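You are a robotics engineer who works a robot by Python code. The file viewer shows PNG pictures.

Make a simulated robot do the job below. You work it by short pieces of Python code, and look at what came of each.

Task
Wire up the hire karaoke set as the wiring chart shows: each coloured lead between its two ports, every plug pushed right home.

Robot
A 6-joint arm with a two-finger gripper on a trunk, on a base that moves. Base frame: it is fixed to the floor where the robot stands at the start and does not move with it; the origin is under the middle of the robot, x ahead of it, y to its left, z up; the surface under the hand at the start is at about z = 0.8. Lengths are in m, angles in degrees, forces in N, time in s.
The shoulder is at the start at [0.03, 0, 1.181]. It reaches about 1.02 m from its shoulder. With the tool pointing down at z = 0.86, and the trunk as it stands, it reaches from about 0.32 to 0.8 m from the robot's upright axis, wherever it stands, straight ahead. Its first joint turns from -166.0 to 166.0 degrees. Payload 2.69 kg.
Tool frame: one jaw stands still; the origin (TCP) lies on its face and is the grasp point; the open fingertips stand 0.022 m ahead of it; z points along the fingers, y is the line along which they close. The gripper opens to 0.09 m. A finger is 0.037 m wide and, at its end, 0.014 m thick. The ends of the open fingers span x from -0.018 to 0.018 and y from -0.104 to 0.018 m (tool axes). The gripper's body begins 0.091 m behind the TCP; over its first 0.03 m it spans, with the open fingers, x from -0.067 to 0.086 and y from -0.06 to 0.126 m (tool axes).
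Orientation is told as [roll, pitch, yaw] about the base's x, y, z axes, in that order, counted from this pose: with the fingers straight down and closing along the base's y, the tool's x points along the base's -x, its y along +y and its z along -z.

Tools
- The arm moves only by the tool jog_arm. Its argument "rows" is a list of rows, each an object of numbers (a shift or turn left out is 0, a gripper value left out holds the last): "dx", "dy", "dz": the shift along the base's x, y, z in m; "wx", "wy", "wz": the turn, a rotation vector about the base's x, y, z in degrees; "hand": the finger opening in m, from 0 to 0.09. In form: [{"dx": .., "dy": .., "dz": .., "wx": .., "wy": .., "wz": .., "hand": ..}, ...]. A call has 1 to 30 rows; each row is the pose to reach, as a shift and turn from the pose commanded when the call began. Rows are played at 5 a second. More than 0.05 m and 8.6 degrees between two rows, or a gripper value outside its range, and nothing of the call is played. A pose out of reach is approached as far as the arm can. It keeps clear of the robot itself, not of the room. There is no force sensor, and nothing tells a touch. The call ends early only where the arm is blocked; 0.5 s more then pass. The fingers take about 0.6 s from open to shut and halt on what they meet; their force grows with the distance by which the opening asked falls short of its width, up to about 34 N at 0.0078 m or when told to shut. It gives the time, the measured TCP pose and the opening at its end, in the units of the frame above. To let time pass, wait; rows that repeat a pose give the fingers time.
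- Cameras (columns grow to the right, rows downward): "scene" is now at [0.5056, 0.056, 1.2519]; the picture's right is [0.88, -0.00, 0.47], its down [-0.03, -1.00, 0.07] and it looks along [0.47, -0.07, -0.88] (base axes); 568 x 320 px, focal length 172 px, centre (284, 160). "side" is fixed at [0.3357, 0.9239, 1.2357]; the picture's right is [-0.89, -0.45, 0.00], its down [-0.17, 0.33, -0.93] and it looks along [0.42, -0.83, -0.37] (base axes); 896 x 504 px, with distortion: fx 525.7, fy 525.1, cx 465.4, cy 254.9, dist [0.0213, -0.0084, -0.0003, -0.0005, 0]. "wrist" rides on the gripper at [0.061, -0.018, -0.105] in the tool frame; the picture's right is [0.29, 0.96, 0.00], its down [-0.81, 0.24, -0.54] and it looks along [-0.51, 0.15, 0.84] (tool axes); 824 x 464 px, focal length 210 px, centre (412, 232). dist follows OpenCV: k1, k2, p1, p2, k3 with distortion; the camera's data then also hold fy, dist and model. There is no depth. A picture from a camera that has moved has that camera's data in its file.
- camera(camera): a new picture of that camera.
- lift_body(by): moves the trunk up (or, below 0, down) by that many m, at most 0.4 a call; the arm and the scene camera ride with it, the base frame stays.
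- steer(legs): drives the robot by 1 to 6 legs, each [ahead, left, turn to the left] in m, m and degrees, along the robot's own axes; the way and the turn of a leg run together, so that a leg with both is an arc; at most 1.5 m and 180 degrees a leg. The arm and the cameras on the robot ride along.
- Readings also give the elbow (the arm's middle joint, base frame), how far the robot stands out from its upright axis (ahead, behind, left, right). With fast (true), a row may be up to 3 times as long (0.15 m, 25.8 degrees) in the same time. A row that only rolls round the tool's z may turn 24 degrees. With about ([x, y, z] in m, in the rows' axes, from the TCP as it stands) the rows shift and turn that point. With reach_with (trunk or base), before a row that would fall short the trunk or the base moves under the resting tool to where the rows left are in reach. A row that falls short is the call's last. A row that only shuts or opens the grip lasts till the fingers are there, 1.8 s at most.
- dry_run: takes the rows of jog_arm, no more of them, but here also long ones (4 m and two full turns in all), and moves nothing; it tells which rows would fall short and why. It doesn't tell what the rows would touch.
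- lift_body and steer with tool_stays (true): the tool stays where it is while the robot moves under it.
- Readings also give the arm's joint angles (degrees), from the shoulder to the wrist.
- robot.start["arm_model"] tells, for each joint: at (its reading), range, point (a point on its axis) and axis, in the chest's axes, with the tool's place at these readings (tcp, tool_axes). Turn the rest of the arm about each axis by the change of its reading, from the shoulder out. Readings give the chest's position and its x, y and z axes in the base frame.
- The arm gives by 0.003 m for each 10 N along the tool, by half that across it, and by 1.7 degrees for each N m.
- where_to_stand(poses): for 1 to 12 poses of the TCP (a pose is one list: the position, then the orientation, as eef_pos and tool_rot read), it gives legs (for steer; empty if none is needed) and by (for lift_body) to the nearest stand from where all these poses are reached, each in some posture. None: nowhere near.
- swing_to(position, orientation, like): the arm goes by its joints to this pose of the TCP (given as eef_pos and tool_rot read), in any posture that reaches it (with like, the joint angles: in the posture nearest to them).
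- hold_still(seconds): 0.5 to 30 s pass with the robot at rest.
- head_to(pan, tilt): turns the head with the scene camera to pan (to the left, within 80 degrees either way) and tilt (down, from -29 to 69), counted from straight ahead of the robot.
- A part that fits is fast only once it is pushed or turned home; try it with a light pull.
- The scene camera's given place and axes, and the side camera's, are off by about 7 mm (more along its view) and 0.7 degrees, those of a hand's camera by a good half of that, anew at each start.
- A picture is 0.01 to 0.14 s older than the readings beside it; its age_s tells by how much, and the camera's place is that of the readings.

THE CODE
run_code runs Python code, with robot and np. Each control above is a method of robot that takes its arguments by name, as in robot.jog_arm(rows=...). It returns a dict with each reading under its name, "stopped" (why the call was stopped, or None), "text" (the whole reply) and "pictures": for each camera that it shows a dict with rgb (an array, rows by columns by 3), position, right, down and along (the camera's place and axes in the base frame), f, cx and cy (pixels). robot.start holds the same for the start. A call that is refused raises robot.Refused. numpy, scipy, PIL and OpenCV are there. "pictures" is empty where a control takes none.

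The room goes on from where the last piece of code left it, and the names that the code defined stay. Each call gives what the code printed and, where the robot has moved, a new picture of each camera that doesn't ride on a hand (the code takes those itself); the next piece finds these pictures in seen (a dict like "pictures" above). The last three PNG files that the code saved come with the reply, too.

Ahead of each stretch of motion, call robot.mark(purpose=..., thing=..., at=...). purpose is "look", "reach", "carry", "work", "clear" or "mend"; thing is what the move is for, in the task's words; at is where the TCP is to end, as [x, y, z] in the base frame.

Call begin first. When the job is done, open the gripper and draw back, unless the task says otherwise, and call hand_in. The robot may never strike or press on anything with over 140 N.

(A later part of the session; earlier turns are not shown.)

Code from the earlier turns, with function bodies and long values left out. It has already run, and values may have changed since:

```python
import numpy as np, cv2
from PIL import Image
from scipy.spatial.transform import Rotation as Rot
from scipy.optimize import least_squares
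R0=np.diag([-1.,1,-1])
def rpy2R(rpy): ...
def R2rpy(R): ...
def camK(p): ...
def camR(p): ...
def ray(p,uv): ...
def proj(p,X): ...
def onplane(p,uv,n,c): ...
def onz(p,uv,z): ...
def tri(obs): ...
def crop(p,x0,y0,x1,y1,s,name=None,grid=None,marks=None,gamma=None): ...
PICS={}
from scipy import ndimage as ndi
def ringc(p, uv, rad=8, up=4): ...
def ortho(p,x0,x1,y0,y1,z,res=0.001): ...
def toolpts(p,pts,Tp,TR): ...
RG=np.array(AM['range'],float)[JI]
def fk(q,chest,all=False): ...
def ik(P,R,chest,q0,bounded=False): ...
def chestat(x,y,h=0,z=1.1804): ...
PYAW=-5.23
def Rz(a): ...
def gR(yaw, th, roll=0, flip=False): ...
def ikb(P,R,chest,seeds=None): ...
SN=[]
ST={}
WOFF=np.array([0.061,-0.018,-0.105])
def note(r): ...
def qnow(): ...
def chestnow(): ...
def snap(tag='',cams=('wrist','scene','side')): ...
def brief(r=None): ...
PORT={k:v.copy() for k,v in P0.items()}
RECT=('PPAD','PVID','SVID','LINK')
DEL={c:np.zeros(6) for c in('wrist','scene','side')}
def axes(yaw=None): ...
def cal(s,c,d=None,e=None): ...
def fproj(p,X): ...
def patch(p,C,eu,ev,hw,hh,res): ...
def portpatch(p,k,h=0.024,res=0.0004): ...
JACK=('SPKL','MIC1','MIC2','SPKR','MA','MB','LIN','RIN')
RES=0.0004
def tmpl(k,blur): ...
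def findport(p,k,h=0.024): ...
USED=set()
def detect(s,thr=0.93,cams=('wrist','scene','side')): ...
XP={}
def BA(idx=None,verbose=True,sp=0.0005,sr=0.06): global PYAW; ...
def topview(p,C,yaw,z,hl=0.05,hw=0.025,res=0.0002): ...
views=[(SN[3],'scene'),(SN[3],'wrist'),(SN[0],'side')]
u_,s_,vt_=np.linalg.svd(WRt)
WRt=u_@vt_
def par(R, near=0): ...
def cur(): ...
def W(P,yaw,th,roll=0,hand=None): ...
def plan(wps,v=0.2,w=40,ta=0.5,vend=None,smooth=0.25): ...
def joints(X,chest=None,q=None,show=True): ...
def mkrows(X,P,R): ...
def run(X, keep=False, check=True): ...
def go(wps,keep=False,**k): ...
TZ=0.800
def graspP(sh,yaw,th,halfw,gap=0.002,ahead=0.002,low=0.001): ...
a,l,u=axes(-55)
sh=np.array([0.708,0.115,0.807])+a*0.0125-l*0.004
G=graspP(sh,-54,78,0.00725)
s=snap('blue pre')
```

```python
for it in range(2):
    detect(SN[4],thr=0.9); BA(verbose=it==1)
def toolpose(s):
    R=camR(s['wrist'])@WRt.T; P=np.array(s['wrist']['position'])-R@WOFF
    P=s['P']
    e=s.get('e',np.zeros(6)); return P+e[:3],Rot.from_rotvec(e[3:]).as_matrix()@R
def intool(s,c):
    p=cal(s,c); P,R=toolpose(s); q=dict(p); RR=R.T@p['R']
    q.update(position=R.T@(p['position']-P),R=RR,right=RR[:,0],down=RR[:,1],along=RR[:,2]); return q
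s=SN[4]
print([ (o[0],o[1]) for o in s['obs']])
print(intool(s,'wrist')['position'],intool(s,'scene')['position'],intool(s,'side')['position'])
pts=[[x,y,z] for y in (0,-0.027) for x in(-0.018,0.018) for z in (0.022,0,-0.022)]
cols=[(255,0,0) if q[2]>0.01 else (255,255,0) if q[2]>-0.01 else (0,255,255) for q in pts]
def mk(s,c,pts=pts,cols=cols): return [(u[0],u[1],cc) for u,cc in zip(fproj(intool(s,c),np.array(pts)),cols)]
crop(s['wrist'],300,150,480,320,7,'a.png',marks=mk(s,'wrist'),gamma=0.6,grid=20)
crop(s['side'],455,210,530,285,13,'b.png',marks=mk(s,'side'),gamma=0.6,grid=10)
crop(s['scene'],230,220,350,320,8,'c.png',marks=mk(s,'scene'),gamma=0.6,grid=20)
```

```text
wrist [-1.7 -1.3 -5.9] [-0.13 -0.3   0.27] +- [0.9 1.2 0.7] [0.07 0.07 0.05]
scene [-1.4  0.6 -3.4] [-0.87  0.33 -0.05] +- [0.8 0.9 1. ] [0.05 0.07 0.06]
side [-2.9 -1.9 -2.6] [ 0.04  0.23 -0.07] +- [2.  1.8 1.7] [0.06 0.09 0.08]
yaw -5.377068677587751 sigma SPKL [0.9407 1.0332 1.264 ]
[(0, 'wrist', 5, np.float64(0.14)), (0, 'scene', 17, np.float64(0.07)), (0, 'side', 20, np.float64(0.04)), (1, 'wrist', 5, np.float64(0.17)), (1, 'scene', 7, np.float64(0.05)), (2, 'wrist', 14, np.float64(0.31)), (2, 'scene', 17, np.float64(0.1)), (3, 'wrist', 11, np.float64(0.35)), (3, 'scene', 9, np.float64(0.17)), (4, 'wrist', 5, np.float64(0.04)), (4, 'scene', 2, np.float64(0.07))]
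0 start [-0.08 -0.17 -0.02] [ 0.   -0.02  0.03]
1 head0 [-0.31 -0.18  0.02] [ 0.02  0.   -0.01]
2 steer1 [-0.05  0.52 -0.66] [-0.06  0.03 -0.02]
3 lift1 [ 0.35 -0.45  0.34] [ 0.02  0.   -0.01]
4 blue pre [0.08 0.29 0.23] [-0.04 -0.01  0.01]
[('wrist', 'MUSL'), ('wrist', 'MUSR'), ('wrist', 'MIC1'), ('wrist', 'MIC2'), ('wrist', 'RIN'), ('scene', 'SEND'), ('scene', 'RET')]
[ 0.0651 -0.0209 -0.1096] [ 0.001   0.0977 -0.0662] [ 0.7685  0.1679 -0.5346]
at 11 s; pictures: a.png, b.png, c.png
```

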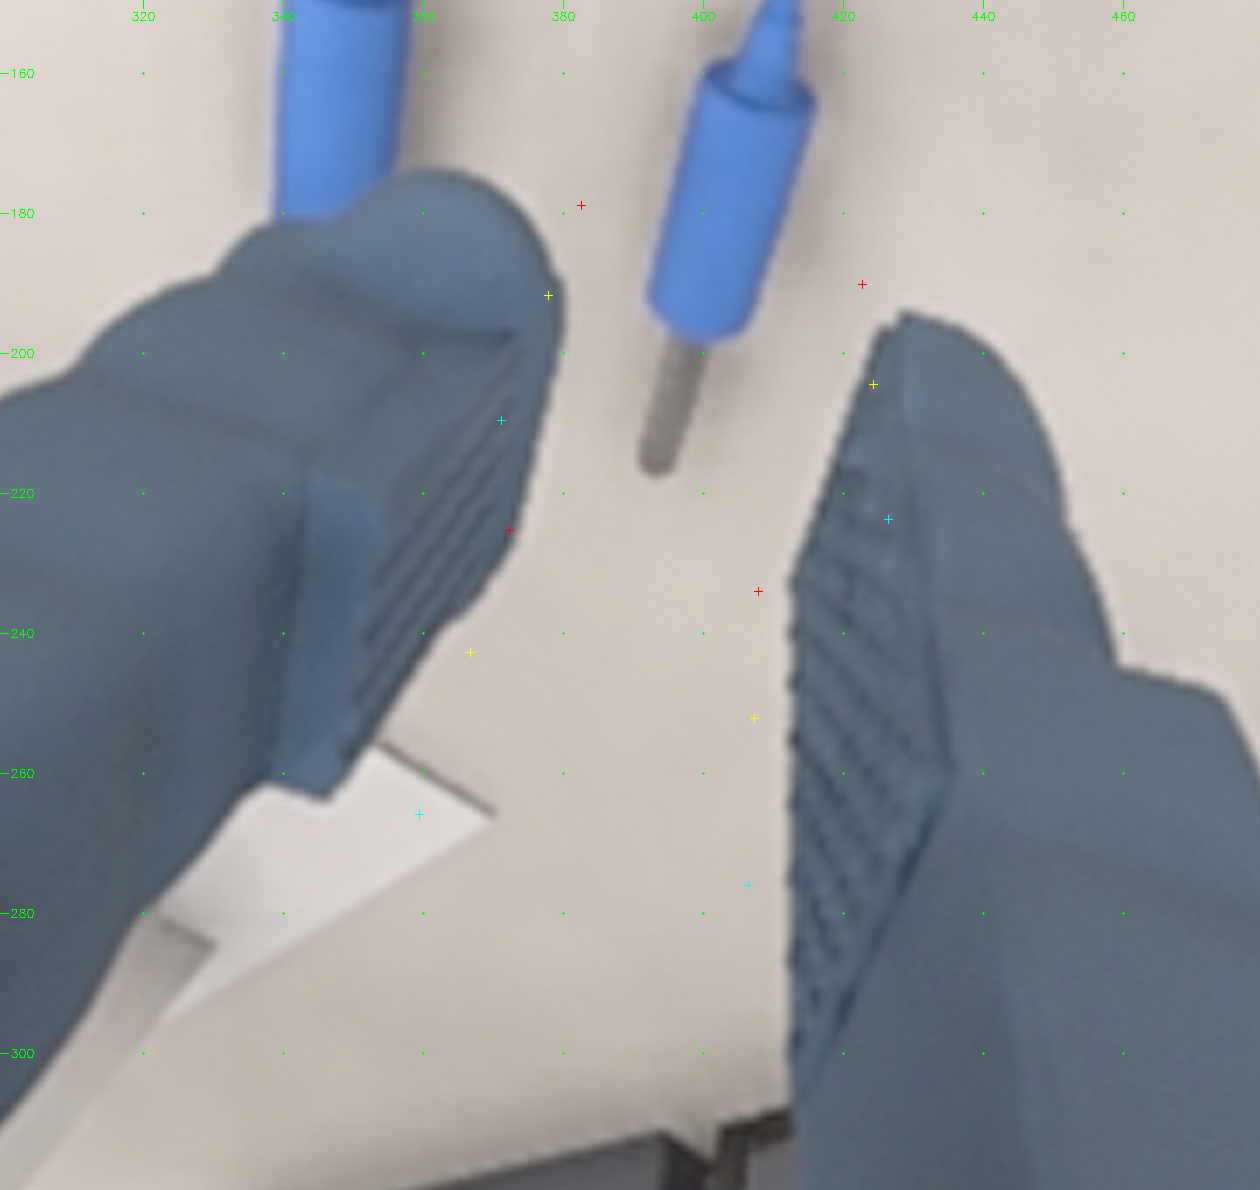

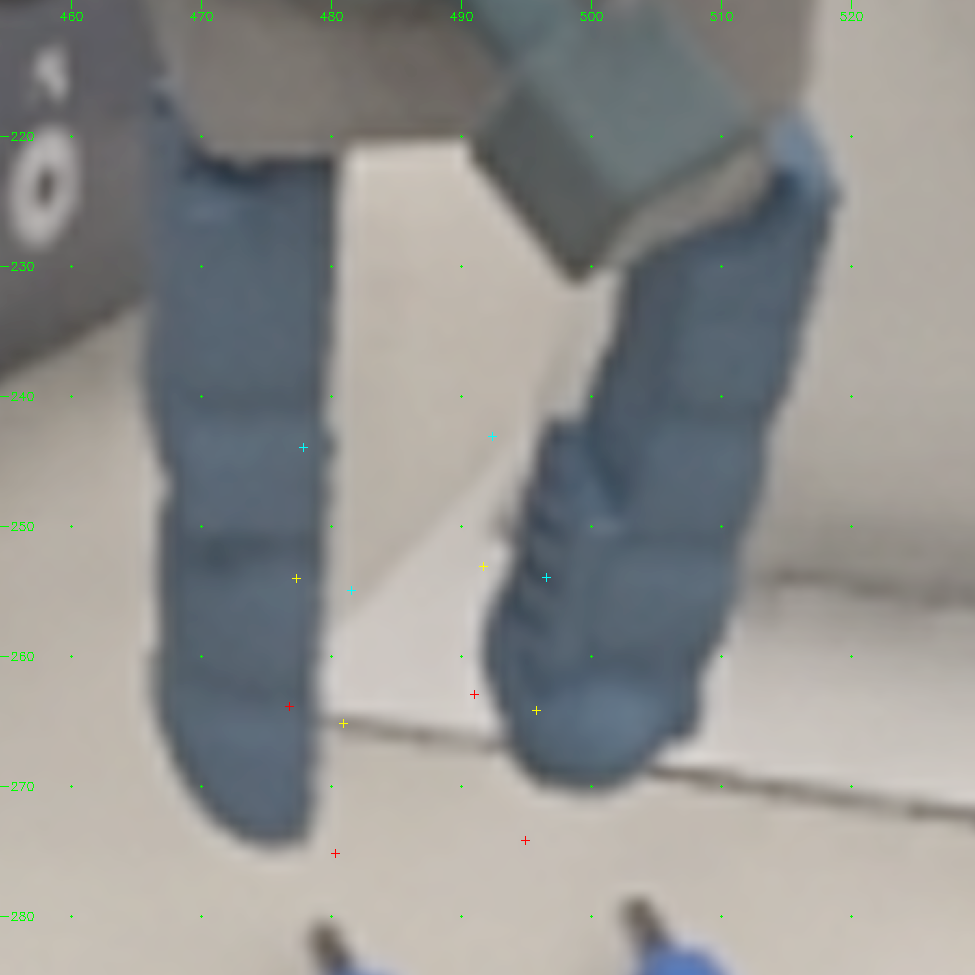

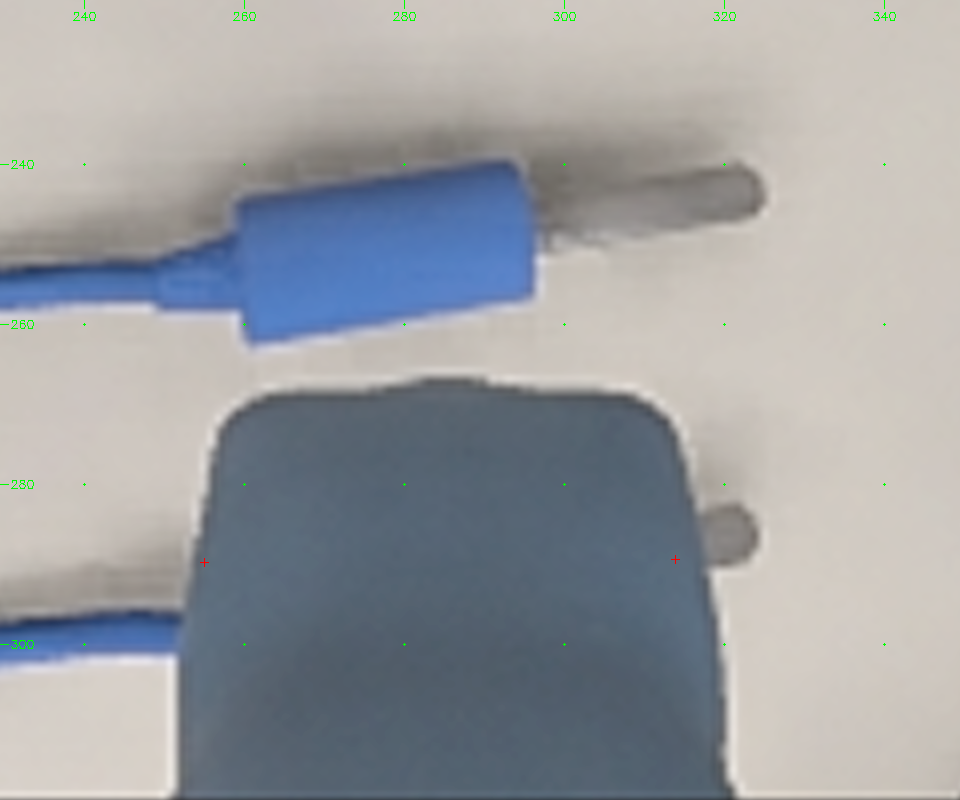

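```python
wt=intool(SN[4],'wrist'); st=intool(SN[4],'side'); ht=intool(SN[4],'scene')
def onx(p,uv,x): return onplane(p,np.array(uv,float),[1,0,0],x)
for x in (0.0165,0.0185):
    print('x',x)
    print(' fixed pad tip near/far',onx(wt,(425,196.5),x),onx(wt,(412.3,231.5),-x),'top near/far',onx(wt,(434.5,260),x),onx(wt,(412.5,309),-x))
    print(' moving pad top near/far',onx(wt,(354,223),x),onx(wt,(346.5,263.7),-x),'low near/far',onx(wt,(374,197),x),onx(wt,(363,239),-x))
print('pivot',[onx(wt,(233,336.5),x) for x in(0.018,0.022,0.026)])
print('bulb',tri([(wt,np.array([361,192.5])),(st,np.array([500,264.3]))]))
print('padtop',tri([(wt,np.array([346.5,263.7])),(st,np.array([497,242.]))]))
print('fixed tip',tri([(wt,np.array([426,196.])),(st,np.array([478.3,274.3]))]))
w0=intool(SN[0],'wrist')
for x in (0.0165,):
    print(' open pad top near/far',onx(w0,(254,203),x),onx(w0,(261,252),-x),'low near',onx(w0,(254,172),x))
s1={'wrist':SN[0]['wrist'],'scene':PICS['scene1'],'P':SN[0]['P'],'e':SN[0]['e']}; h1=intool(s1,'scene')
print('open: pad top far',tri([(w0,np.array([261,252.])),(h1,np.array([229.5,251.]))]),'low far',onx(h1,(228.5,224.5),-0.0165),'bulb far',onx(h1,(231,230),-0.012))
a_=patch(wt,np.array([0.0175,-0.02,-0.02]),np.array([0,-1.,0]),np.array([0,0,1.]),0.05,0.06,0.0002)[0]
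b_=patch(st,np.array([0.0175,-0.02,-0.02]),np.array([0,-1.,0]),np.array([0,0,1.]),0.05,0.06,0.0002)[0]
im=np.ascontiguousarray((255*(np.hstack([a_,b_])/255.)**0.6).astype(np.uint8))
for o in (0,501):
    for y in range(-60,31,10):
        for z in range(-70,40,10): cv2.circle(im,(o+int((30-y)*5),int((z+80)*5)),2 if y==0 or z==0 else 1,(255,0,0),-1)
Image.fromarray(im).save('a.png')
```

```text
x 0.0165
 fixed pad tip near/far [0.0165 0.0018 0.0161] [-0.0165  0.003   0.0246] top near/far [ 0.0165  0.0024 -0.0464] [-0.0165  0.0032 -0.0447]
 moving pad top near/far [ 0.0165 -0.0318 -0.0344] [-0.0165 -0.0337 -0.0241] low near/far [ 0.0165 -0.0281 -0.0047] [-0.0165 -0.0298  0.001 ]
x 0.0185
 fixed pad tip near/far [0.0185 0.0009 0.0109] [-0.0185  0.0036  0.0279] top near/far [ 0.0185  0.0014 -0.049 ] [-0.0185  0.0038 -0.0431]
 moving pad top near/far [ 0.0185 -0.0314 -0.0375] [-0.0185 -0.034  -0.022 ] low near/far [ 0.0185 -0.0278 -0.009 ] [-0.0185 -0.03    0.0037]
pivot [array([ 0.018 , -0.0432, -0.0863]), array([ 0.022 , -0.0413, -0.0883]), array([ 0.026 , -0.0394, -0.0903])]
bulb (array([ 0.0128, -0.0364,  0.0046]), [array([0.2, 0.1]), array([0.1, 0. ])])
padtop (array([-0.0136, -0.0337, -0.0268]), [array([-0.8, -0.6]), array([-0.3, -0.1])])
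fixed tip (array([0.0148, 0.0033, 0.0221]), [array([-0.2, -0.2]), array([-0.1, -0. ])])
 open pad top near/far [ 0.0165 -0.0674 -0.0386] [-0.0165 -0.0729 -0.0294] low near [ 0.0165 -0.0822 -0.0137]
open: pad top far (array([-0.0157, -0.0725, -0.0308]), [array([-0.9,  0.8]), array([-0.5, -0.5])]) low far [-0.0165 -0.0863 -0.0049] bulb far [-0.012  -0.1364  0.0174]
at 11 s; pictures: a.png
```

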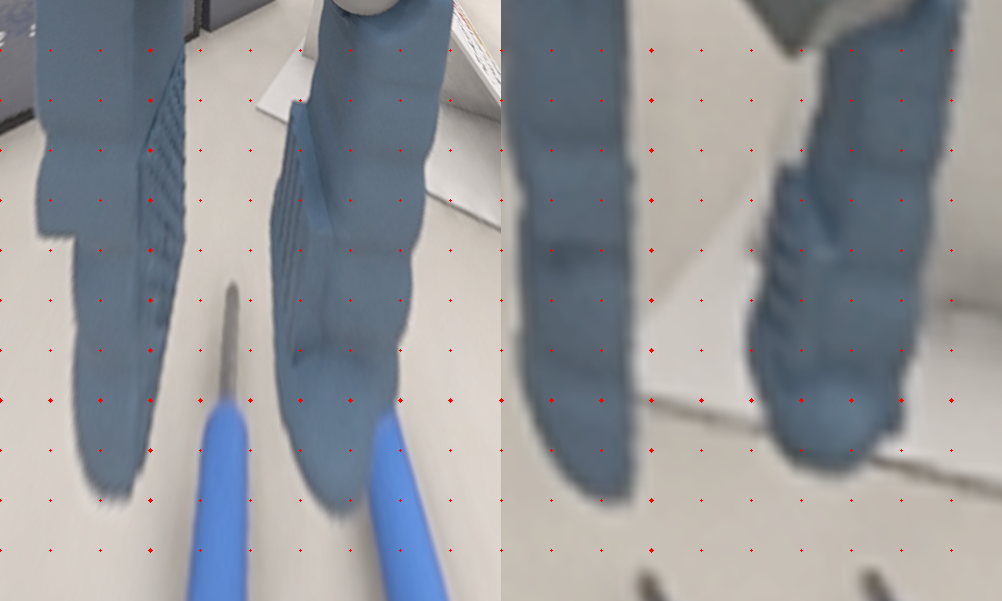

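```python
SPEC={'jack':dict(L=0.032,r=0.00725,Lp=0.030,rp=0.0031),'rca':dict(L=0.032,r=0.0068,Lp=0.012,rp=0.0016),
      'hdmi':dict(L=0.032,w=0.0105,h=0.0055,Lp=0.010,wp=0.007,hp=0.0023),'usb':dict(L=0.032,w=0.009,h=0.005,Lp=0.012,wp=0.006,hp=0.0023)}
KIND=dict(blue='jack',green='jack',pink='jack',black='jack',purple='rca',orange='rca',red='rca',white='rca',yellow='hdmi',grey='usb')
def prims(sp):
    a=np.linspace(0,2*np.pi,40,endpoint=False)
    def circ(t,r): return np.c_[np.full(40,t),r*np.cos(a),r*np.sin(a)]
    def box(t0,t1,w,h): return np.array([[t,y,z] for t in(t0,t1) for y in(-w,w) for z in(-h,h)])
    boot=np.vstack([circ(-sp['L'],0.004),circ(-sp['L']-0.009,0.0028),circ(-sp['L']-0.02,0.0028)])
    if 'r' in sp:
        rp=sp['rp']; c=min(rp*0.45,0.0014)
        return np.vstack([circ(0,sp['r']),circ(-sp['L'],sp['r'])]),np.vstack([circ(0,rp),circ(sp['Lp']-c,rp),circ(sp['Lp'],rp-c)]),boot
    return box(-sp['L'],0,sp['w'],sp['h']),box(0,sp['Lp'],sp['wp'],sp['hp']),boot
def isfinger(c):
    c=np.asarray(c,float); q=(c[...,2]-c[...,0])/(c[...,2]+c[...,0]+1); g=(c[...,1]-c[...,0])/(c[...,2]-c[...,0]+1e-3)
    return (q>0.15)&(q<0.47)&(c[...,2]<135)&(g>0.38)&(g<0.85)
def contour(p,S,R,sp,step=1.2):
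    pr=prims(sp); uv=[fproj(p,S+m@R.T) for m in pr]; hl=[cv2.convexHull(u.astype(np.float32),returnPoints=False).ravel() for u in uv]
    polys=[u[h].astype(np.float32) for u,h in zip(uv,hl)]; out=[]
    for j in (0,1):
        u=uv[j][hl[j]]; m=pr[j][hl[j]]; cen=u.mean(0); u2=np.roll(u,-1,0); m2=np.roll(m,-1,0); ln=np.linalg.norm(u2-u,axis=1); cum=np.r_[0,np.cumsum(ln)]
        for t in np.arange(0,cum[-1],step):
            i=np.searchsorted(cum,t,side='right')-1; f=(t-cum[i])/max(ln[i],1e-9); M=m[i]*(1-f)+m2[i]*f; q=fproj(p,S+R@M)
            if ln[i]>4 and min(f,1-f)*ln[i]<1.0: continue
            n=np.array([u2[i,1]-u[i,1],u[i,0]-u2[i,0]])/max(ln[i],1e-9); n*=np.sign(n@(q-cen))
            if any(cv2.pointPolygonTest(polys[k],(float(q[0]),float(q[1])),True)>-1.5 for k in range(3) if k!=j): continue
            out.append((j,M,q,n))
    return out,polys
def edges(p,con,rng,parts=(0,1)):
    img=p.setdefault('f32',p['rgb'].astype(np.float32)); H,Wd=img.shape[:2]; ts=np.arange(-rng-1.5,rng+1.51,0.25); res=[]
    for j,M,q,n in con:
        if j not in parts or not(2<q[0]<Wd-3 and 2<q[1]<H-3): continue
        tg=np.array([-n[1],n[0]]); xy=(q+ts[:,None]*n)[None]+np.array([-0.5,0,0.5])[:,None,None]*tg
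        pr=cv2.remap(img,xy[...,0].astype(np.float32),xy[...,1].astype(np.float32),cv2.INTER_CUBIC).mean(0)
        if isfinger(pr[abs(ts)<min(rng,2)+0.5]).mean()>0.3: continue
        d=ndi.gaussian_filter1d(pr,2,axis=0,order=1)*4; g=np.linalg.norm(d,axis=1)/(pr.mean(1)+60)**0.5
        gg=g*np.exp(-0.5*(ts/(rng*1.0))**2); gg[abs(ts)>rng]=0; i=gg.argmax()
        while 0<i<len(g)-1 and max(g[i-1],g[i+1])>g[i]: i+=1 if g[i+1]>g[i-1] else -1
        if i<2 or i>len(g)-3 or g[i]<0.7 or abs(ts[i])>rng: continue
        o=ts[i]+0.25*0.5*(g[i-1]-g[i+1])/(g[i-1]-2*g[i]+g[i+1]-1e-9)
        res.append((j,M,q+o*n,n,min(g[i]/2.5,1)))
    return res
def fitplug(cams,S,R,sp,sig=(0.005,0.005,0.005,0.01,10,10),rngs=(4,2.5,1.5,1.2),parts=(0,1),verbose=True):
    S0_=np.array(S,float); R0_=R.copy(); x=np.zeros(6+2*len(cams)); sg=np.r_[sig[:3],np.radians(sig[3:]),np.full(2*len(cams),0.4)]
    def pose(x): return S0_+R0_@x[:3],R0_@Rot.from_rotvec(x[3:6]).as_matrix()
    for rng in rngs:
        S,R=pose(x); E=[edges(p,contour(p,S,R,sp)[0],rng,parts) for p in cams]
        E=[[np.array(z) for z in zip(*e)] if e else None for e in E]
        def f(x):
            S,R=pose(x); r=[x/sg]
            for ci,(p,e) in enumerate(zip(cams,E)):
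                if e is not None: r.append((((fproj(p,S+e[1]@R.T)-e[2])*e[3]).sum(1)+x[6+2*ci+e[0]])*e[4]/0.3)
            return np.concatenate(r)
        sol=least_squares(f,x,loss='soft_l1' if rng>2 else 'cauchy',x_scale=np.minimum(sg,np.r_[[1e-3]*3,[0.02]*3,[0.3]*(len(x)-6)])); x=sol.x
    S,R=pose(x); C=np.sqrt(np.diag(np.linalg.pinv(sol.jac.T@sol.jac)))
    if verbose: print(' fit n',[(0,0) if e is None else (int((e[0]==0).sum()),int((e[0]==1).sum())) for e in E],'med res px %.2f'%(np.median(abs(sol.fun[len(x):]))*0.3),'bias',x[6:].round(2),'sig',(C[:3]*1000).round(2),np.degrees(C[3:6]).round(1))
    return S,R
def overlay(cams,S,R,sp,size=420,extra=None,gamma=0.8):
    ims=[]
    for p in cams:
        con,polys=contour(p,S,R,sp,2.0); al=np.vstack(polys[:2]); c=(al.max(0)+al.min(0))/2; h=int(max((al.max(0)-al.min(0)).max()*0.62+4,12)); h=min(h,150); sc=size/(2*h)
        x0,y0=int(c[0])-h,int(c[1])-h; im=crop(p,x0,y0,x0+2*h,y0+2*h,sc,gamma=gamma); im=np.ascontiguousarray(cv2.resize(im,(size,size)))
        def T(q): return (int(round((q[0]-x0+0.5)*sc-0.5)),int(round((q[1]-y0+0.5)*sc-0.5)))
        for j,M,q,n in con: cv2.circle(im,T(q),1,(0,255,0) if j==0 else (255,0,0),-1)
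        if extra is not None:
            for q in fproj(p,extra): cv2.circle(im,T(q),1,(255,255,0),-1)
        ims.append(im)
    return np.hstack(ims)
def yawof(R): return np.degrees(np.arctan2(R[1,0],R[0,0]))
def pitchof(R): return np.degrees(np.arcsin(R[2,0]))
s=SN[4]; cams=[cal(s,'wrist'),cal(s,'scene'),cal(s,'side')]
S,R=fitplug(cams,sh,Rz(-54),SPEC['jack']); print(S,yawof(R),pitchof(R))
Image.fromarray(overlay(cams,S,R,SPEC['jack'],500)).save('a.png')
for cs in ([cams[0],cams[1]],[cams[0],cams[2]],[cams[1],cams[2]],[cams[0],cal(SN[3],'wrist')],[cams[1],cal(SN[3],'scene')]):
    S2,R2=fitplug(cs,S,R,SPEC['jack']); print(S2,yawof(R2),pitchof(R2))
```

```text
fit n [(67, 35), (67, 40), (16, 7)] med res px 0.10 bias [-0.03 -0.19  0.01 -0.09 -0.11 -0.24] sig [0.1  0.03 0.06] [0.  0.2 0.1]
[0.7107 0.1017 0.8056] -53.57802635846764 -0.03198259522439313
 fit n [(67, 35), (67, 40)] med res px 0.09 bias [-0.03 -0.19  0.01 -0.09] sig [0.1  0.04 0.06] [0.  0.2 0.1]
[0.7107 0.1017 0.8056] -53.56364597675424 -0.023319304242449657
 fit n [(65, 35), (17, 6)] med res px 0.08 bias [-0.04 -0.14 -0.11 -0.06] sig [0.3  0.04 0.36] [0.  0.5 0.1]
[0.7108 0.1016 0.8055] -53.45298070938342 -1.3590227850248886
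 fit n [(67, 41), (16, 7)] med res px 0.10 bias [ 0.01 -0.08 -0.11 -0.26] sig [0.15 0.27 0.33] [0.  0.6 0.5]
[0.7107 0.1015 0.8055] -53.74014334883823 -0.12736657482716637
 fit n [(65, 35), (26, 16)] med res px 0.08 bias [ 0.17 -0.07 -0.1  -0.29] sig [0.33 0.05 0.45] [0.  0.6 0.1]
[0.7123 0.0999 0.8019] -53.458854653667096 0.06054714401045021
 fit n [(69, 40), (25, 16)] med res px 0.08 bias [-0.02 -0.09 -0.07 -0.23] sig [0.12 0.14 0.18] [0.  0.4 0.3]
[0.7109 0.1019 0.8059] -53.838563770903626 -0.2949210181344821
at 11 s; pictures: a.png
```

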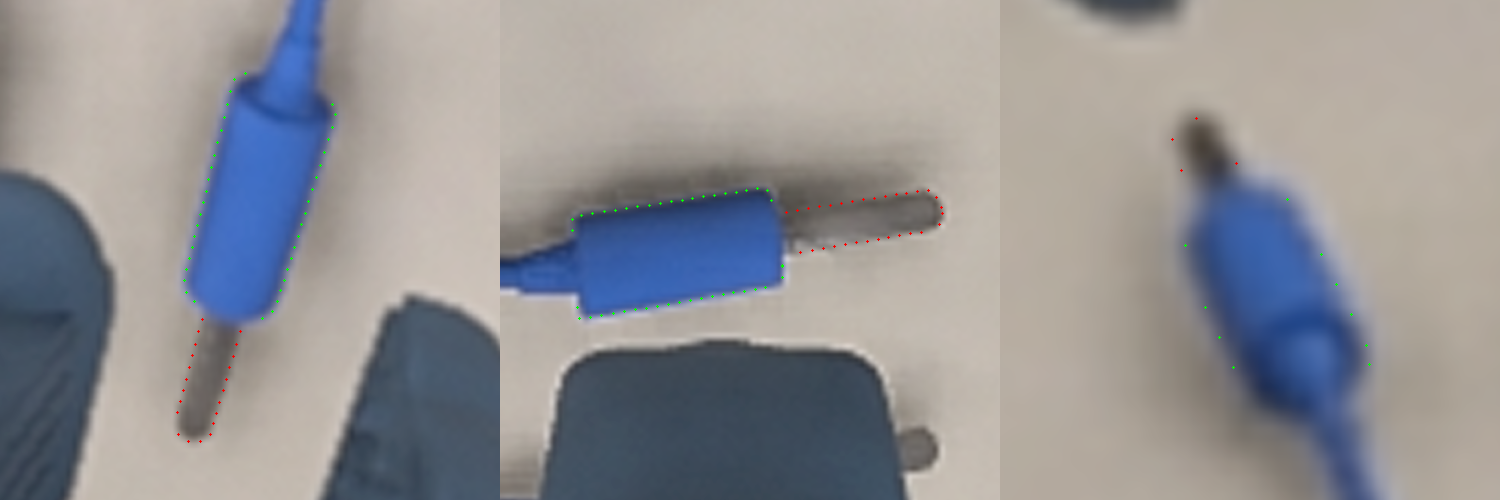

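```python
TZ=0.7984; YPAD=0.002
PIV=np.array([-0.042,-0.088])
def bulb(op):
    a=np.radians(3.5-(op-0.0268)*35.9/0.0631); return PIV+0.0928*np.array([np.sin(a),np.cos(a)])
def depth(R,op):
    b=bulb(op); fx=max(-(R@np.array([x,0.003,0.022]))[2] for x in(-0.017,0.017)); mv=max(-(R@np.array([x,b[0],b[1]]))[2] for x in(-0.0128,0.0128))+0.0107
    return fx,mv
def grasp(S,yaw,th,roll,halfw,op,gap=0.0015,sho=0.025,low=0.0005,flip=False):
    R=gR(yaw+180,180-th,-roll) if flip else gR(yaw,th,roll); a,l,u=axes(yaw); z=TZ+low+max(depth(R,op))
    # unknown lateral offset m: plug axis must lie at tool y = YPAD-gap-halfw
    P=np.array([S[0],S[1],z])-a*sho; y=R[:,1]
    m=((S-P)@y-(YPAD-gap-halfw))/(l@y); P=P+l*m
    return P,R
Sb=S.copy(); yb=yawof(R)
G,GR=grasp(Sb,yb,80,-14,0.00725,0.022); print(G,depth(GR,0.022),depth(GR,0.012),GR.T@(Sb-G))
robot.mark(purpose='reach',thing='blue lead, first plug',at=G.tolist())
go([W(G-GR[:,2]*0.022,yb,80,-14,0.022),W(G,yb,80,-14)],v=[0.08,0.04],w=25,ta=0.4)
def hc(s): return [intool(s,'wrist'),intool(s,'scene')]
s=snap('blue at'); detect(s)
cams=[cal(s,'wrist'),cal(s,'scene'),cal(s,'side')]
S,R=fitplug(cams,Sb,Rz(yb),SPEC['jack'],rngs=(2.5,1.5,1.2)); print(S,yawof(R),pitchof(R)); P_,R_=toolpose(s); print('in tool',R_.T@(S-P_))
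Image.fromarray(overlay(cams,S,R,SPEC['jack'],500,gamma=0.7)).save('a.png')
crop(s['side'],455,240,530,310,11,'b.png',gamma=0.6,grid=10)
```

```text
[0.6979 0.1233 0.8235] (np.float64(0.023160770339446916), np.float64(0.02464354987765119)) (np.float64(0.023160770339446916), np.float64(0.021054716353304314)) [-0.0217 -0.0068  0.0209]
t 12.4 P [0.6972, 0.1231, 0.8252] err(n,l,u) mm [-0.7 -0.2  1.7] ang err [ 0.  -0.3 -0.2] w 0.0221 q [ 19.  38. 112.  22.  14.  15.] chest z 1.0628
 fit n [(73, 35), (16, 61), (10, 0)] med res px 0.15 bias [ 0.25 -0.12 -0.1  -0.08 -0.03  0.  ] sig [0.09 0.04 0.07] [0.  0.2 0.1]
[0.7101 0.1013 0.8061] -54.135657443118916 -0.9602258032721636
in tool [-0.0216 -0.0072  0.0222]
at 12 s; pictures: scene, side, a.png, b.png
```

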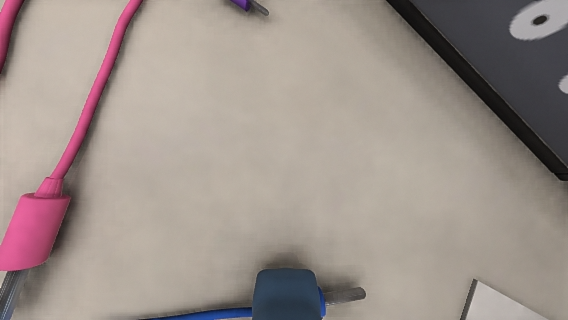

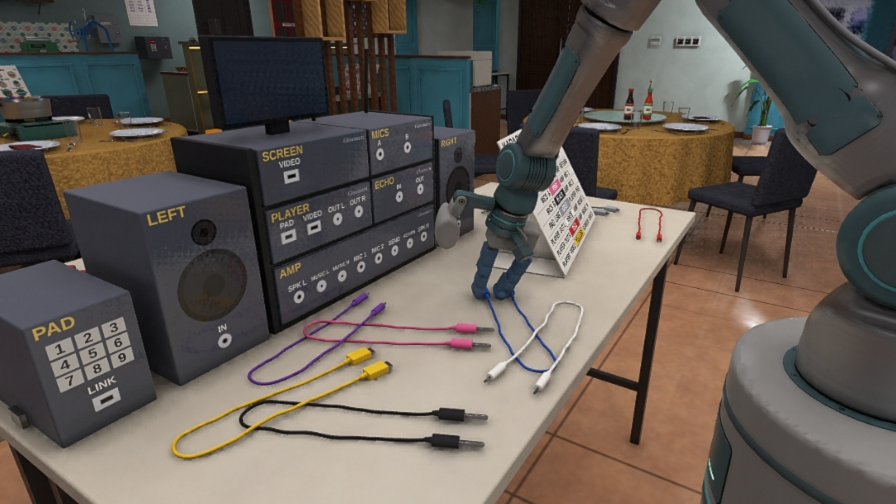

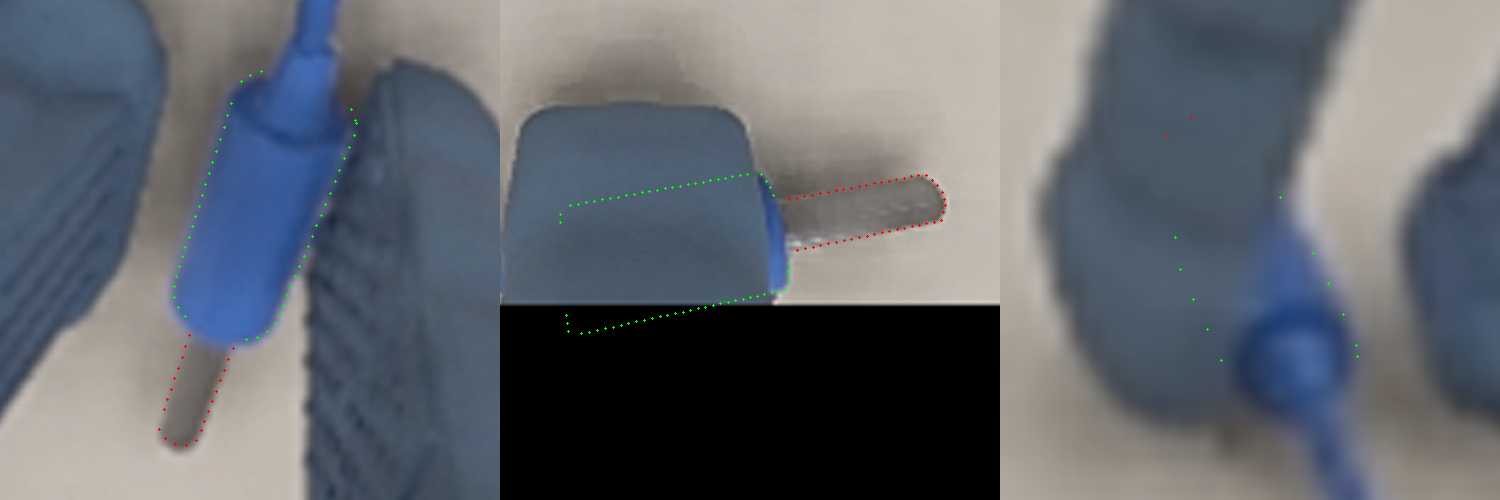

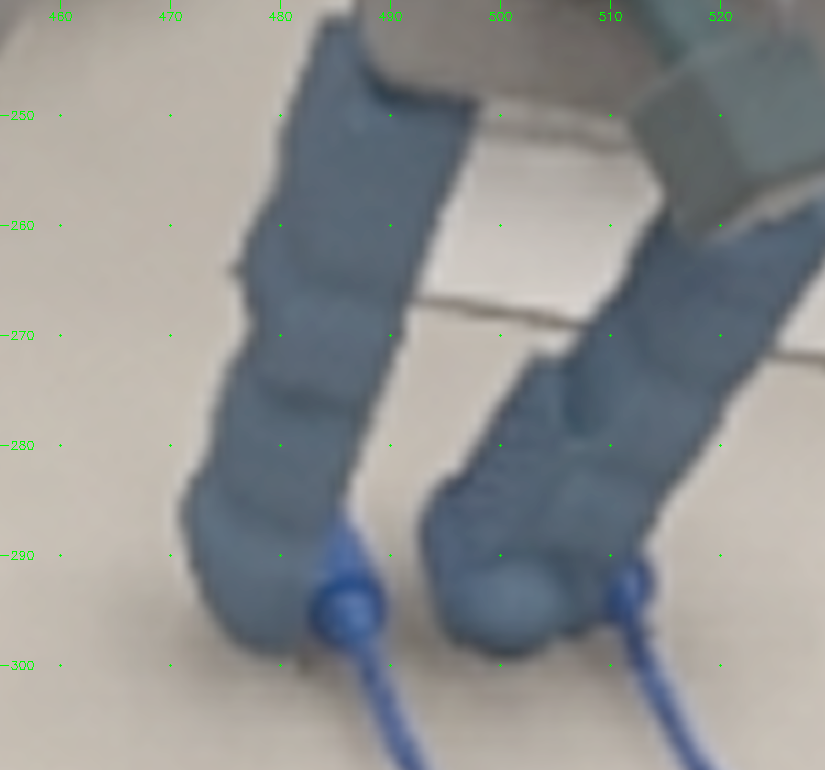

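```python
def quant(h,h0):
    out=[];last=h0
    for i,x in enumerate(h):
        j=i
        while j+1<len(h) and abs(h[j+1]-h[j])>1e-7: j+=1
        fin=h[j]
        if abs(x-last)>=0.004 and abs(fin-x)>=0.004: last=x
        elif abs(fin-x)<0.004 and abs(fin-last)>1e-6 and (abs(x-last)>=0.002 or i==j): last=fin
        out.append(last)
    return np.array(out)
_plan=plan
def plan(wps,**k):
    X=_plan(wps,**k); X[:,6]=quant(X[:,6],ST['hand']); return X
def grip(*hs):
    r=note(robot.jog_arm(rows=[dict(hand=float(h)) for h in hs])); ST['hand']=hs[-1]; brief(); return r
grip(0.014,0.005)
s=snap('blue closed')
cams=[cal(s,'wrist'),cal(s,'scene')]
S,R=fitplug(cams,S,R,SPEC['jack']); print(S,yawof(R),pitchof(R)); P_,R_=toolpose(s); print('in tool',R_.T@(S-P_),R_.T@R[:,0])
Image.fromarray(overlay(cams+[cal(s,'side')],S,R,SPEC['jack'],500,gamma=0.7)).save('a.png')
crop(s['side'],455,240,530,310,11,'b.png',gamma=0.6,grid=10)
```

```text
t 13.8 P [0.6971, 0.1237, 0.8244] rot [14.2, -9.7, -55.9] w 0.0108 q [18.7, 38.0, 0.0, 112.0, 22.2, 14.5, 15.5] base [0.1144, 0.2824, -0.0] chest z 1.0628 stopped None
 fit n [(34, 29), (16, 61)] med res px 0.13 bias [-0.13  0.   -0.09 -0.03] sig [0.1  0.08 0.1 ] [0.  0.2 0.2]
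[0.7104 0.1018 0.8072] -56.220945306977384 -1.0308336948938146
in tool [-0.0223 -0.0064  0.0204] [-0.9822 -0.0503  0.1812]
at 14 s; pictures: scene, side, a.png, b.png
```

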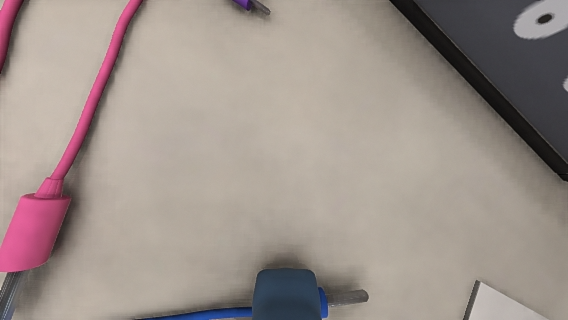

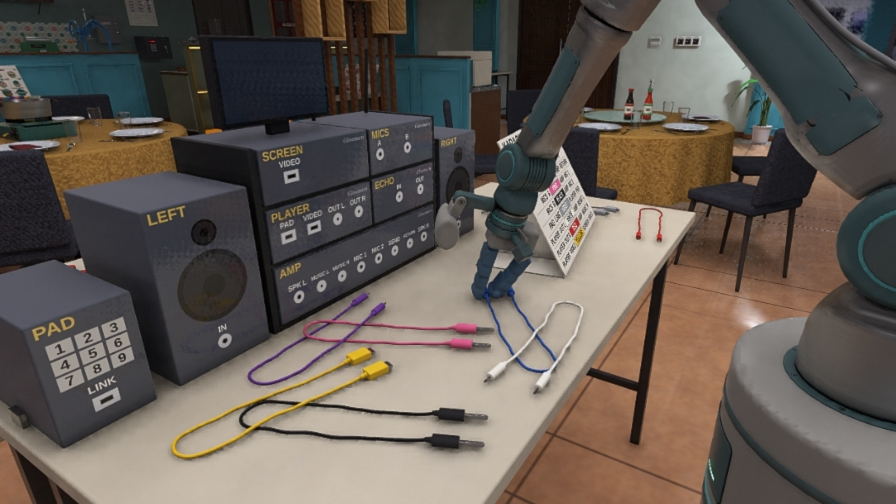

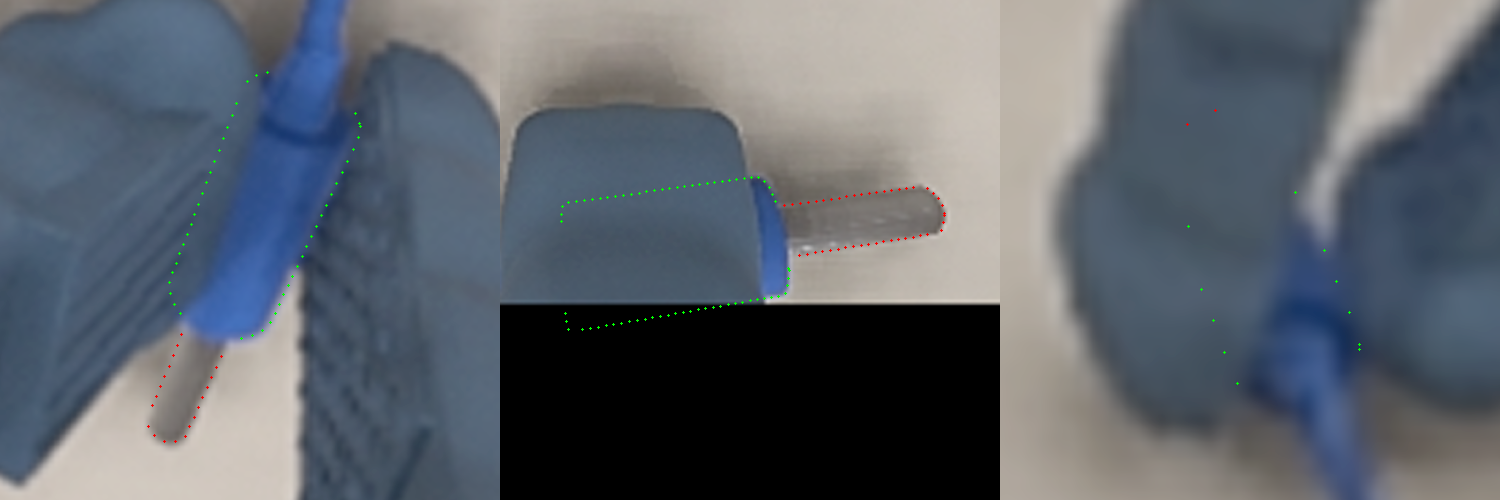

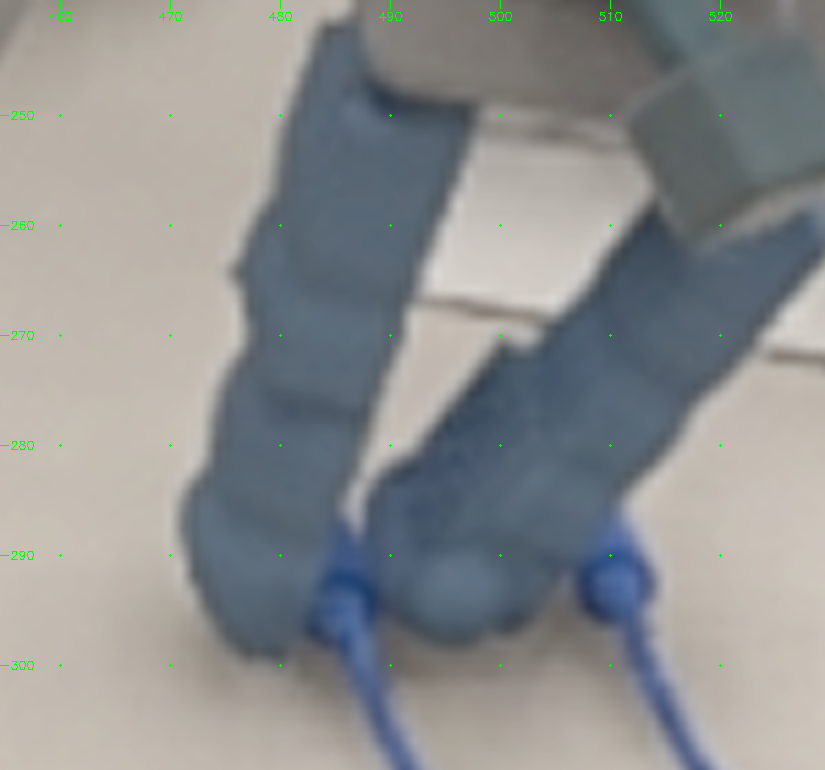

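```python
def inhand(s,S,R,sp,**k):
    cams=hc(s); S,R=fitplug(cams,S,R,sp,**k)
    d=R[:,0]; print(' in hand S',(S*1000).round(1),'theta %.1f'%np.degrees(np.arctan2(-d[0],d[2])),'side %.1f'%np.degrees(np.arcsin(d[1])),'tip',((S+d*sp['Lp'])*1000).round(1))
    return S,R
Sh,Rh=R_.T@(S-P_),R_.T@R
robot.mark(purpose='carry',thing='blue lead to AMP SPK L',at=[0.91,0.355,0.866])
go([W(G+[0.005,0.005,0.03],yb,80,-8),W(G+[0.03,0.04,0.065],-45,80,0)],v=0.12)
s=snap('blue lifted'); detect(s)
Sh,Rh=inhand(s,Sh,Rh,SPEC['jack'])
Image.fromarray(overlay(hc(s)+[intool(s,'side')],Sh,Rh,SPEC['jack'],500,gamma=0.7)).save('a.png')
```

```text
t 15.4 P [0.7286, 0.1637, 0.8878] err(n,l,u) mm [ 0.7  0.5 -0.7] ang err [ 0.1 -0.2 -0. ] w 0.0108 q [ 10.  36. 101. -10.  35.  44.] chest z 1.0628
 fit n [(39, 36), (16, 74)] med res px 0.10 bias [-0.32 -0.38  0.16 -0.13] sig [0.08 0.05 0.06] [0.  0.2 0.1]
 in hand S [-22.7  -6.4  20.4] theta 80.0 side -2.5 tip [-52.2  -7.7  25.7]
at 15 s; pictures: scene, side, a.png
```

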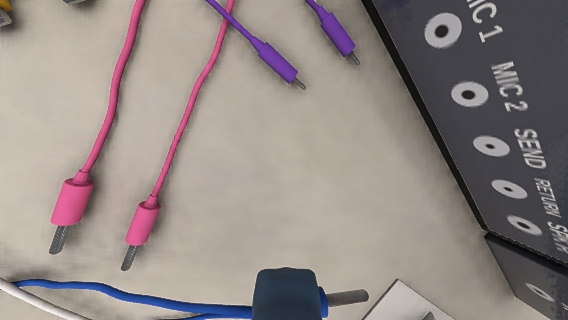

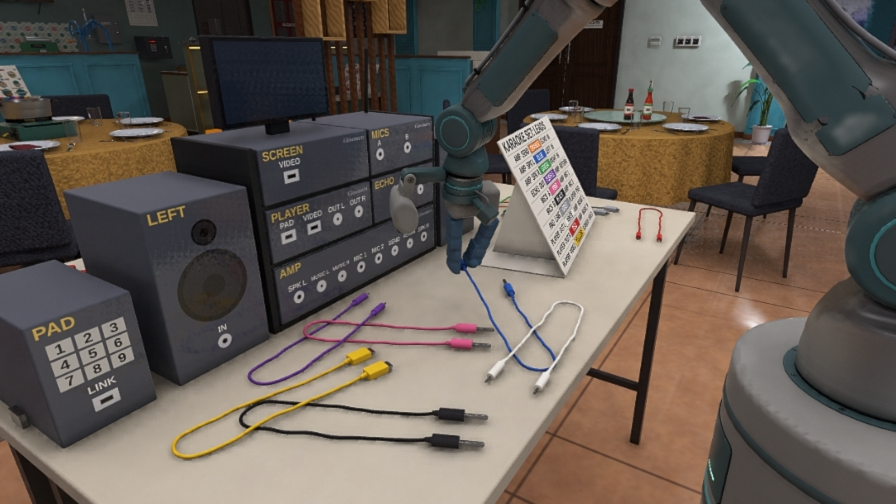

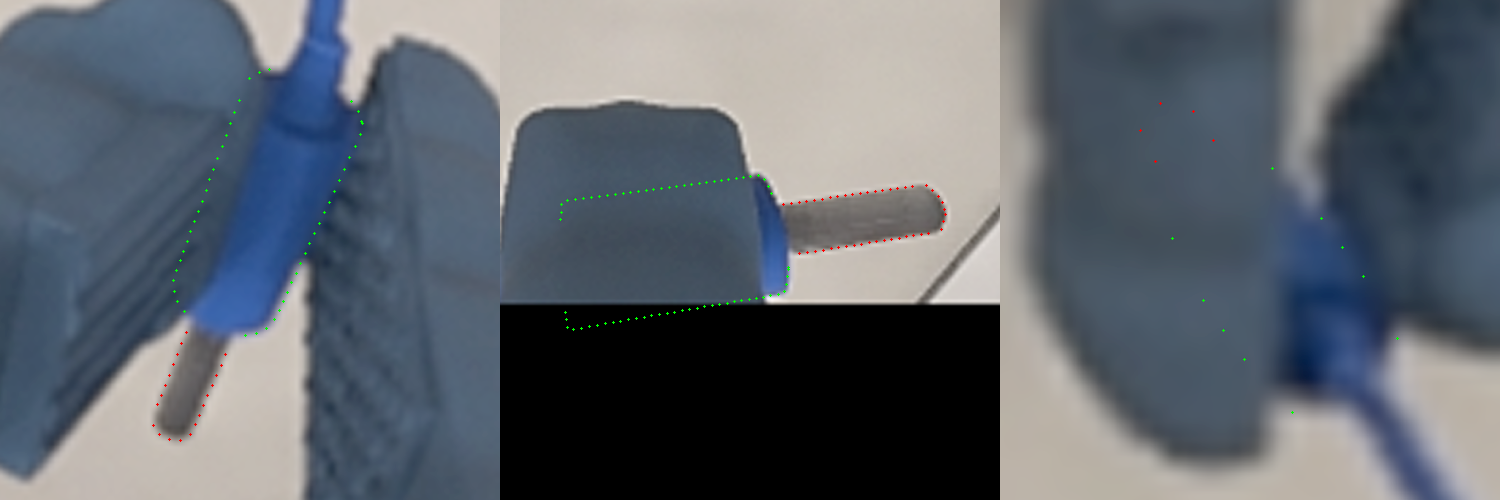

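```python
def resid(i,c):
    p=cal(SN[i],c); return [(o[1],(fproj(p,PORT[o[1]])-o[2]).round(2).tolist(),round(o[3],2)) for o in SN[i]['obs'] if o[0]==c]
for i in (5,6,7): detect(SN[i])
BA()
print(resid(3,'wrist'))
print({k:PORT[k].round(4).tolist() for k in('SPKL','LIN')})
```

```text
wrist [-2.1 -1.3 -5.1] [-0.08 -0.38  0.22] +- [0.7 0.9 0.7] [0.06 0.06 0.05]
scene [-1.4  1.7 -3.2] [-0.9   0.26 -0.08] +- [0.7 0.7 0.9] [0.05 0.06 0.06]
side [-0.4 -2.5 -0.8] [ 0.03  0.15 -0.15] +- [1.9 1.7 1.4] [0.06 0.09 0.08]
yaw -5.269010878723178 sigma SPKL [0.7361 0.7668 0.9897]
[(0, 'wrist', 5, np.float64(0.11)), (0, 'scene', 17, np.float64(0.07)), (0, 'side', 20, np.float64(0.05)), (1, 'wrist', 5, np.float64(0.16)), (1, 'scene', 7, np.float64(0.05)), (2, 'wrist', 14, np.float64(0.35)), (2, 'scene', 17, np.float64(0.11)), (3, 'wrist', 11, np.float64(0.32)), (3, 'scene', 9, np.float64(0.18)), (4, 'wrist', 5, np.float64(0.06)), (4, 'scene', 2, np.float64(0.05)), (5, 'wrist', 5, np.float64(0.03)), (6, 'wrist', 5, np.float64(0.01)), (7, 'wrist', 7, np.float64(0.16)), (7, 'scene', 5, np.float64(0.17))]
0 start [-0.13 -0.02  0.07] [ 0.01 -0.04  0.06]
1 head0 [-0.37 -0.18  0.2 ] [ 0.02 -0.01  0.02]
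2 steer1 [-0.06  0.56 -0.91] [-0.08  0.04  0.  ]
3 lift1 [ 0.37 -0.57  0.25] [ 0.01  0.02 -0.  ]
4 blue pre [0.02 0.24 0.59] [-0.02 -0.03  0.02]
5 blue at [-0.39  0.62  0.08] [ 0.06 -0.01  0.05]
6 blue closed [ 0.09 -0.07 -0.23] [-0.01  0.01 -0.01]
7 blue lifted [ 0.48 -0.58 -0.21] [-0.08  0.01 -0.18]
[('MUSL', [-0.17, 0.37], 0.99), ('MUSR', [-0.17, 0.43], 0.99), ('MIC1', [-0.18, 0.46], 0.99), ('MIC2', [-0.22, 0.45], 0.99), ('SEND', [-0.22, 0.51], 0.99), ('RET', [-0.25, 0.54], 0.99), ('SPKR', [-0.29, 0.56], 0.99), ('PVID', [-0.18, 0.17], 0.98), ('OUTL', [-0.21, 0.19], 0.99), ('OUTR', [-0.18, 0.26], 0.99), ('LINK', [-0.13, 0.13], 0.98)]
{'SPKL': [0.9324, 0.3455, 0.8474], 'LIN': [0.9457, 0.4842, 0.8351]}
at 15 s; pictures: none, as the robot has not moved
```

```python
for i,s in enumerate(SN):
    Rw=camR(s['wrist']); Rs=camR(s['scene']); Rt=Rw@WRt.T
    print(i,s['r']['head pan, tilt'],(Rt.T@(s['scene']['position']-s['P'])*1000).round(1),(Rt.T@(s['wrist']['position']-s['P'])*1000).round(1),Rot.from_matrix(Rt.T@Rs).as_euler('xyz',degrees=True).round(2),s['wrist']['age_s'],s['scene']['age_s'])
# free resection per picture with focal length
for i,c in [(2,'wrist'),(3,'wrist'),(7,'wrist'),(0,'scene'),(2,'scene'),(3,'scene'),(0,'side')]:
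    p=cal(SN[i],c); ob=[o for o in SN[i]['obs'] if o[0]==c]; X=np.array([PORT[o[1]] for o in ob]); uv=np.array([o[2] for o in ob])
    def f(x):
        q=dict(p); q['position']=p['position']+x[:3]; q['R']=Rot.from_rotvec(x[3:6]).as_matrix()@p['R']; return np.r_[(fproj(q,X)-uv).ravel(),x[:3]*10]
    so=least_squares(f,np.zeros(6)); print(i,c,(so.x[:3]*1000).round(1),np.degrees(so.x[3:]).round(2),np.sqrt((so.fun[:-3]**2).mean()).round(3))
```

```text
0 [-28.0, 4.2] [-47.4 107.9 -75.4] [  60.9  -17.3 -105.6] [  -4.2    27.98 -179.98] 0.099 0.119
1 [-0.1, 10.0] [ -0.6  97.8 -62.5] [  60.9  -17.4 -105.5] [  -9.93    0.01 -179.99] 0.099 0.119
2 [-0.1, 9.9] [  0.4  96.2 -62.6] [  61.8  -20.  -107.7] [ -10.07   -0.05 -179.99] 0.104 0.125
3 [-0.1, 9.9] [ -0.8  98.  -61.3] [  61.7  -17.4 -104.9] [ -10.02    0.05 -179.95] 0.107 0.094
4 [-0.1, 9.9] [ -0.3  97.7 -62.7] [  61.5  -18.  -105.4] [  -9.97    0.05 -179.97] 0.104 0.125
5 [-0.1, 9.9] [  0.1  97.1 -61.8] [  61.5  -18.9 -104.9] [ -9.91  -0.02 179.98] 0.098 0.118
6 [-0.1, 9.9] [  0.2  97.3 -62.2] [  62.4  -18.8 -105.7] [  -9.96    0.   -179.97] 0.11 0.097
7 [-0.1, 9.9] [ -0.3  97.1 -62.1] [  62.6  -18.6 -105.7] [  -9.98    0.03 -179.96] 0.104 0.124
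2 wrist [-1.3 -0.4 -2.1] [-0.06 -0.13  0.1 ] 0.072
3 wrist [-1.3 -0.7 -2.7] [-0.06 -0.43  0.1 ] 0.038
7 wrist [ 0.3 -0.  -0.3] [-0.04 -0.02  0.05] 0.038
0 scene [-0.5 -0.6 -0.7] [ 0.01 -0.1   0.07] 0.062
2 scene [-0.4  0.3 -0.7] [-0.04 -0.11 -0.02] 0.038
3 scene [1.3 0.2 1.9] [ 0.04  0.32 -0.02] 0.037
0 side [ 0.  -0.   0.1] [0. 0. 0.] 0.048
at 15 s; pictures: none, as the robot has not moved
```

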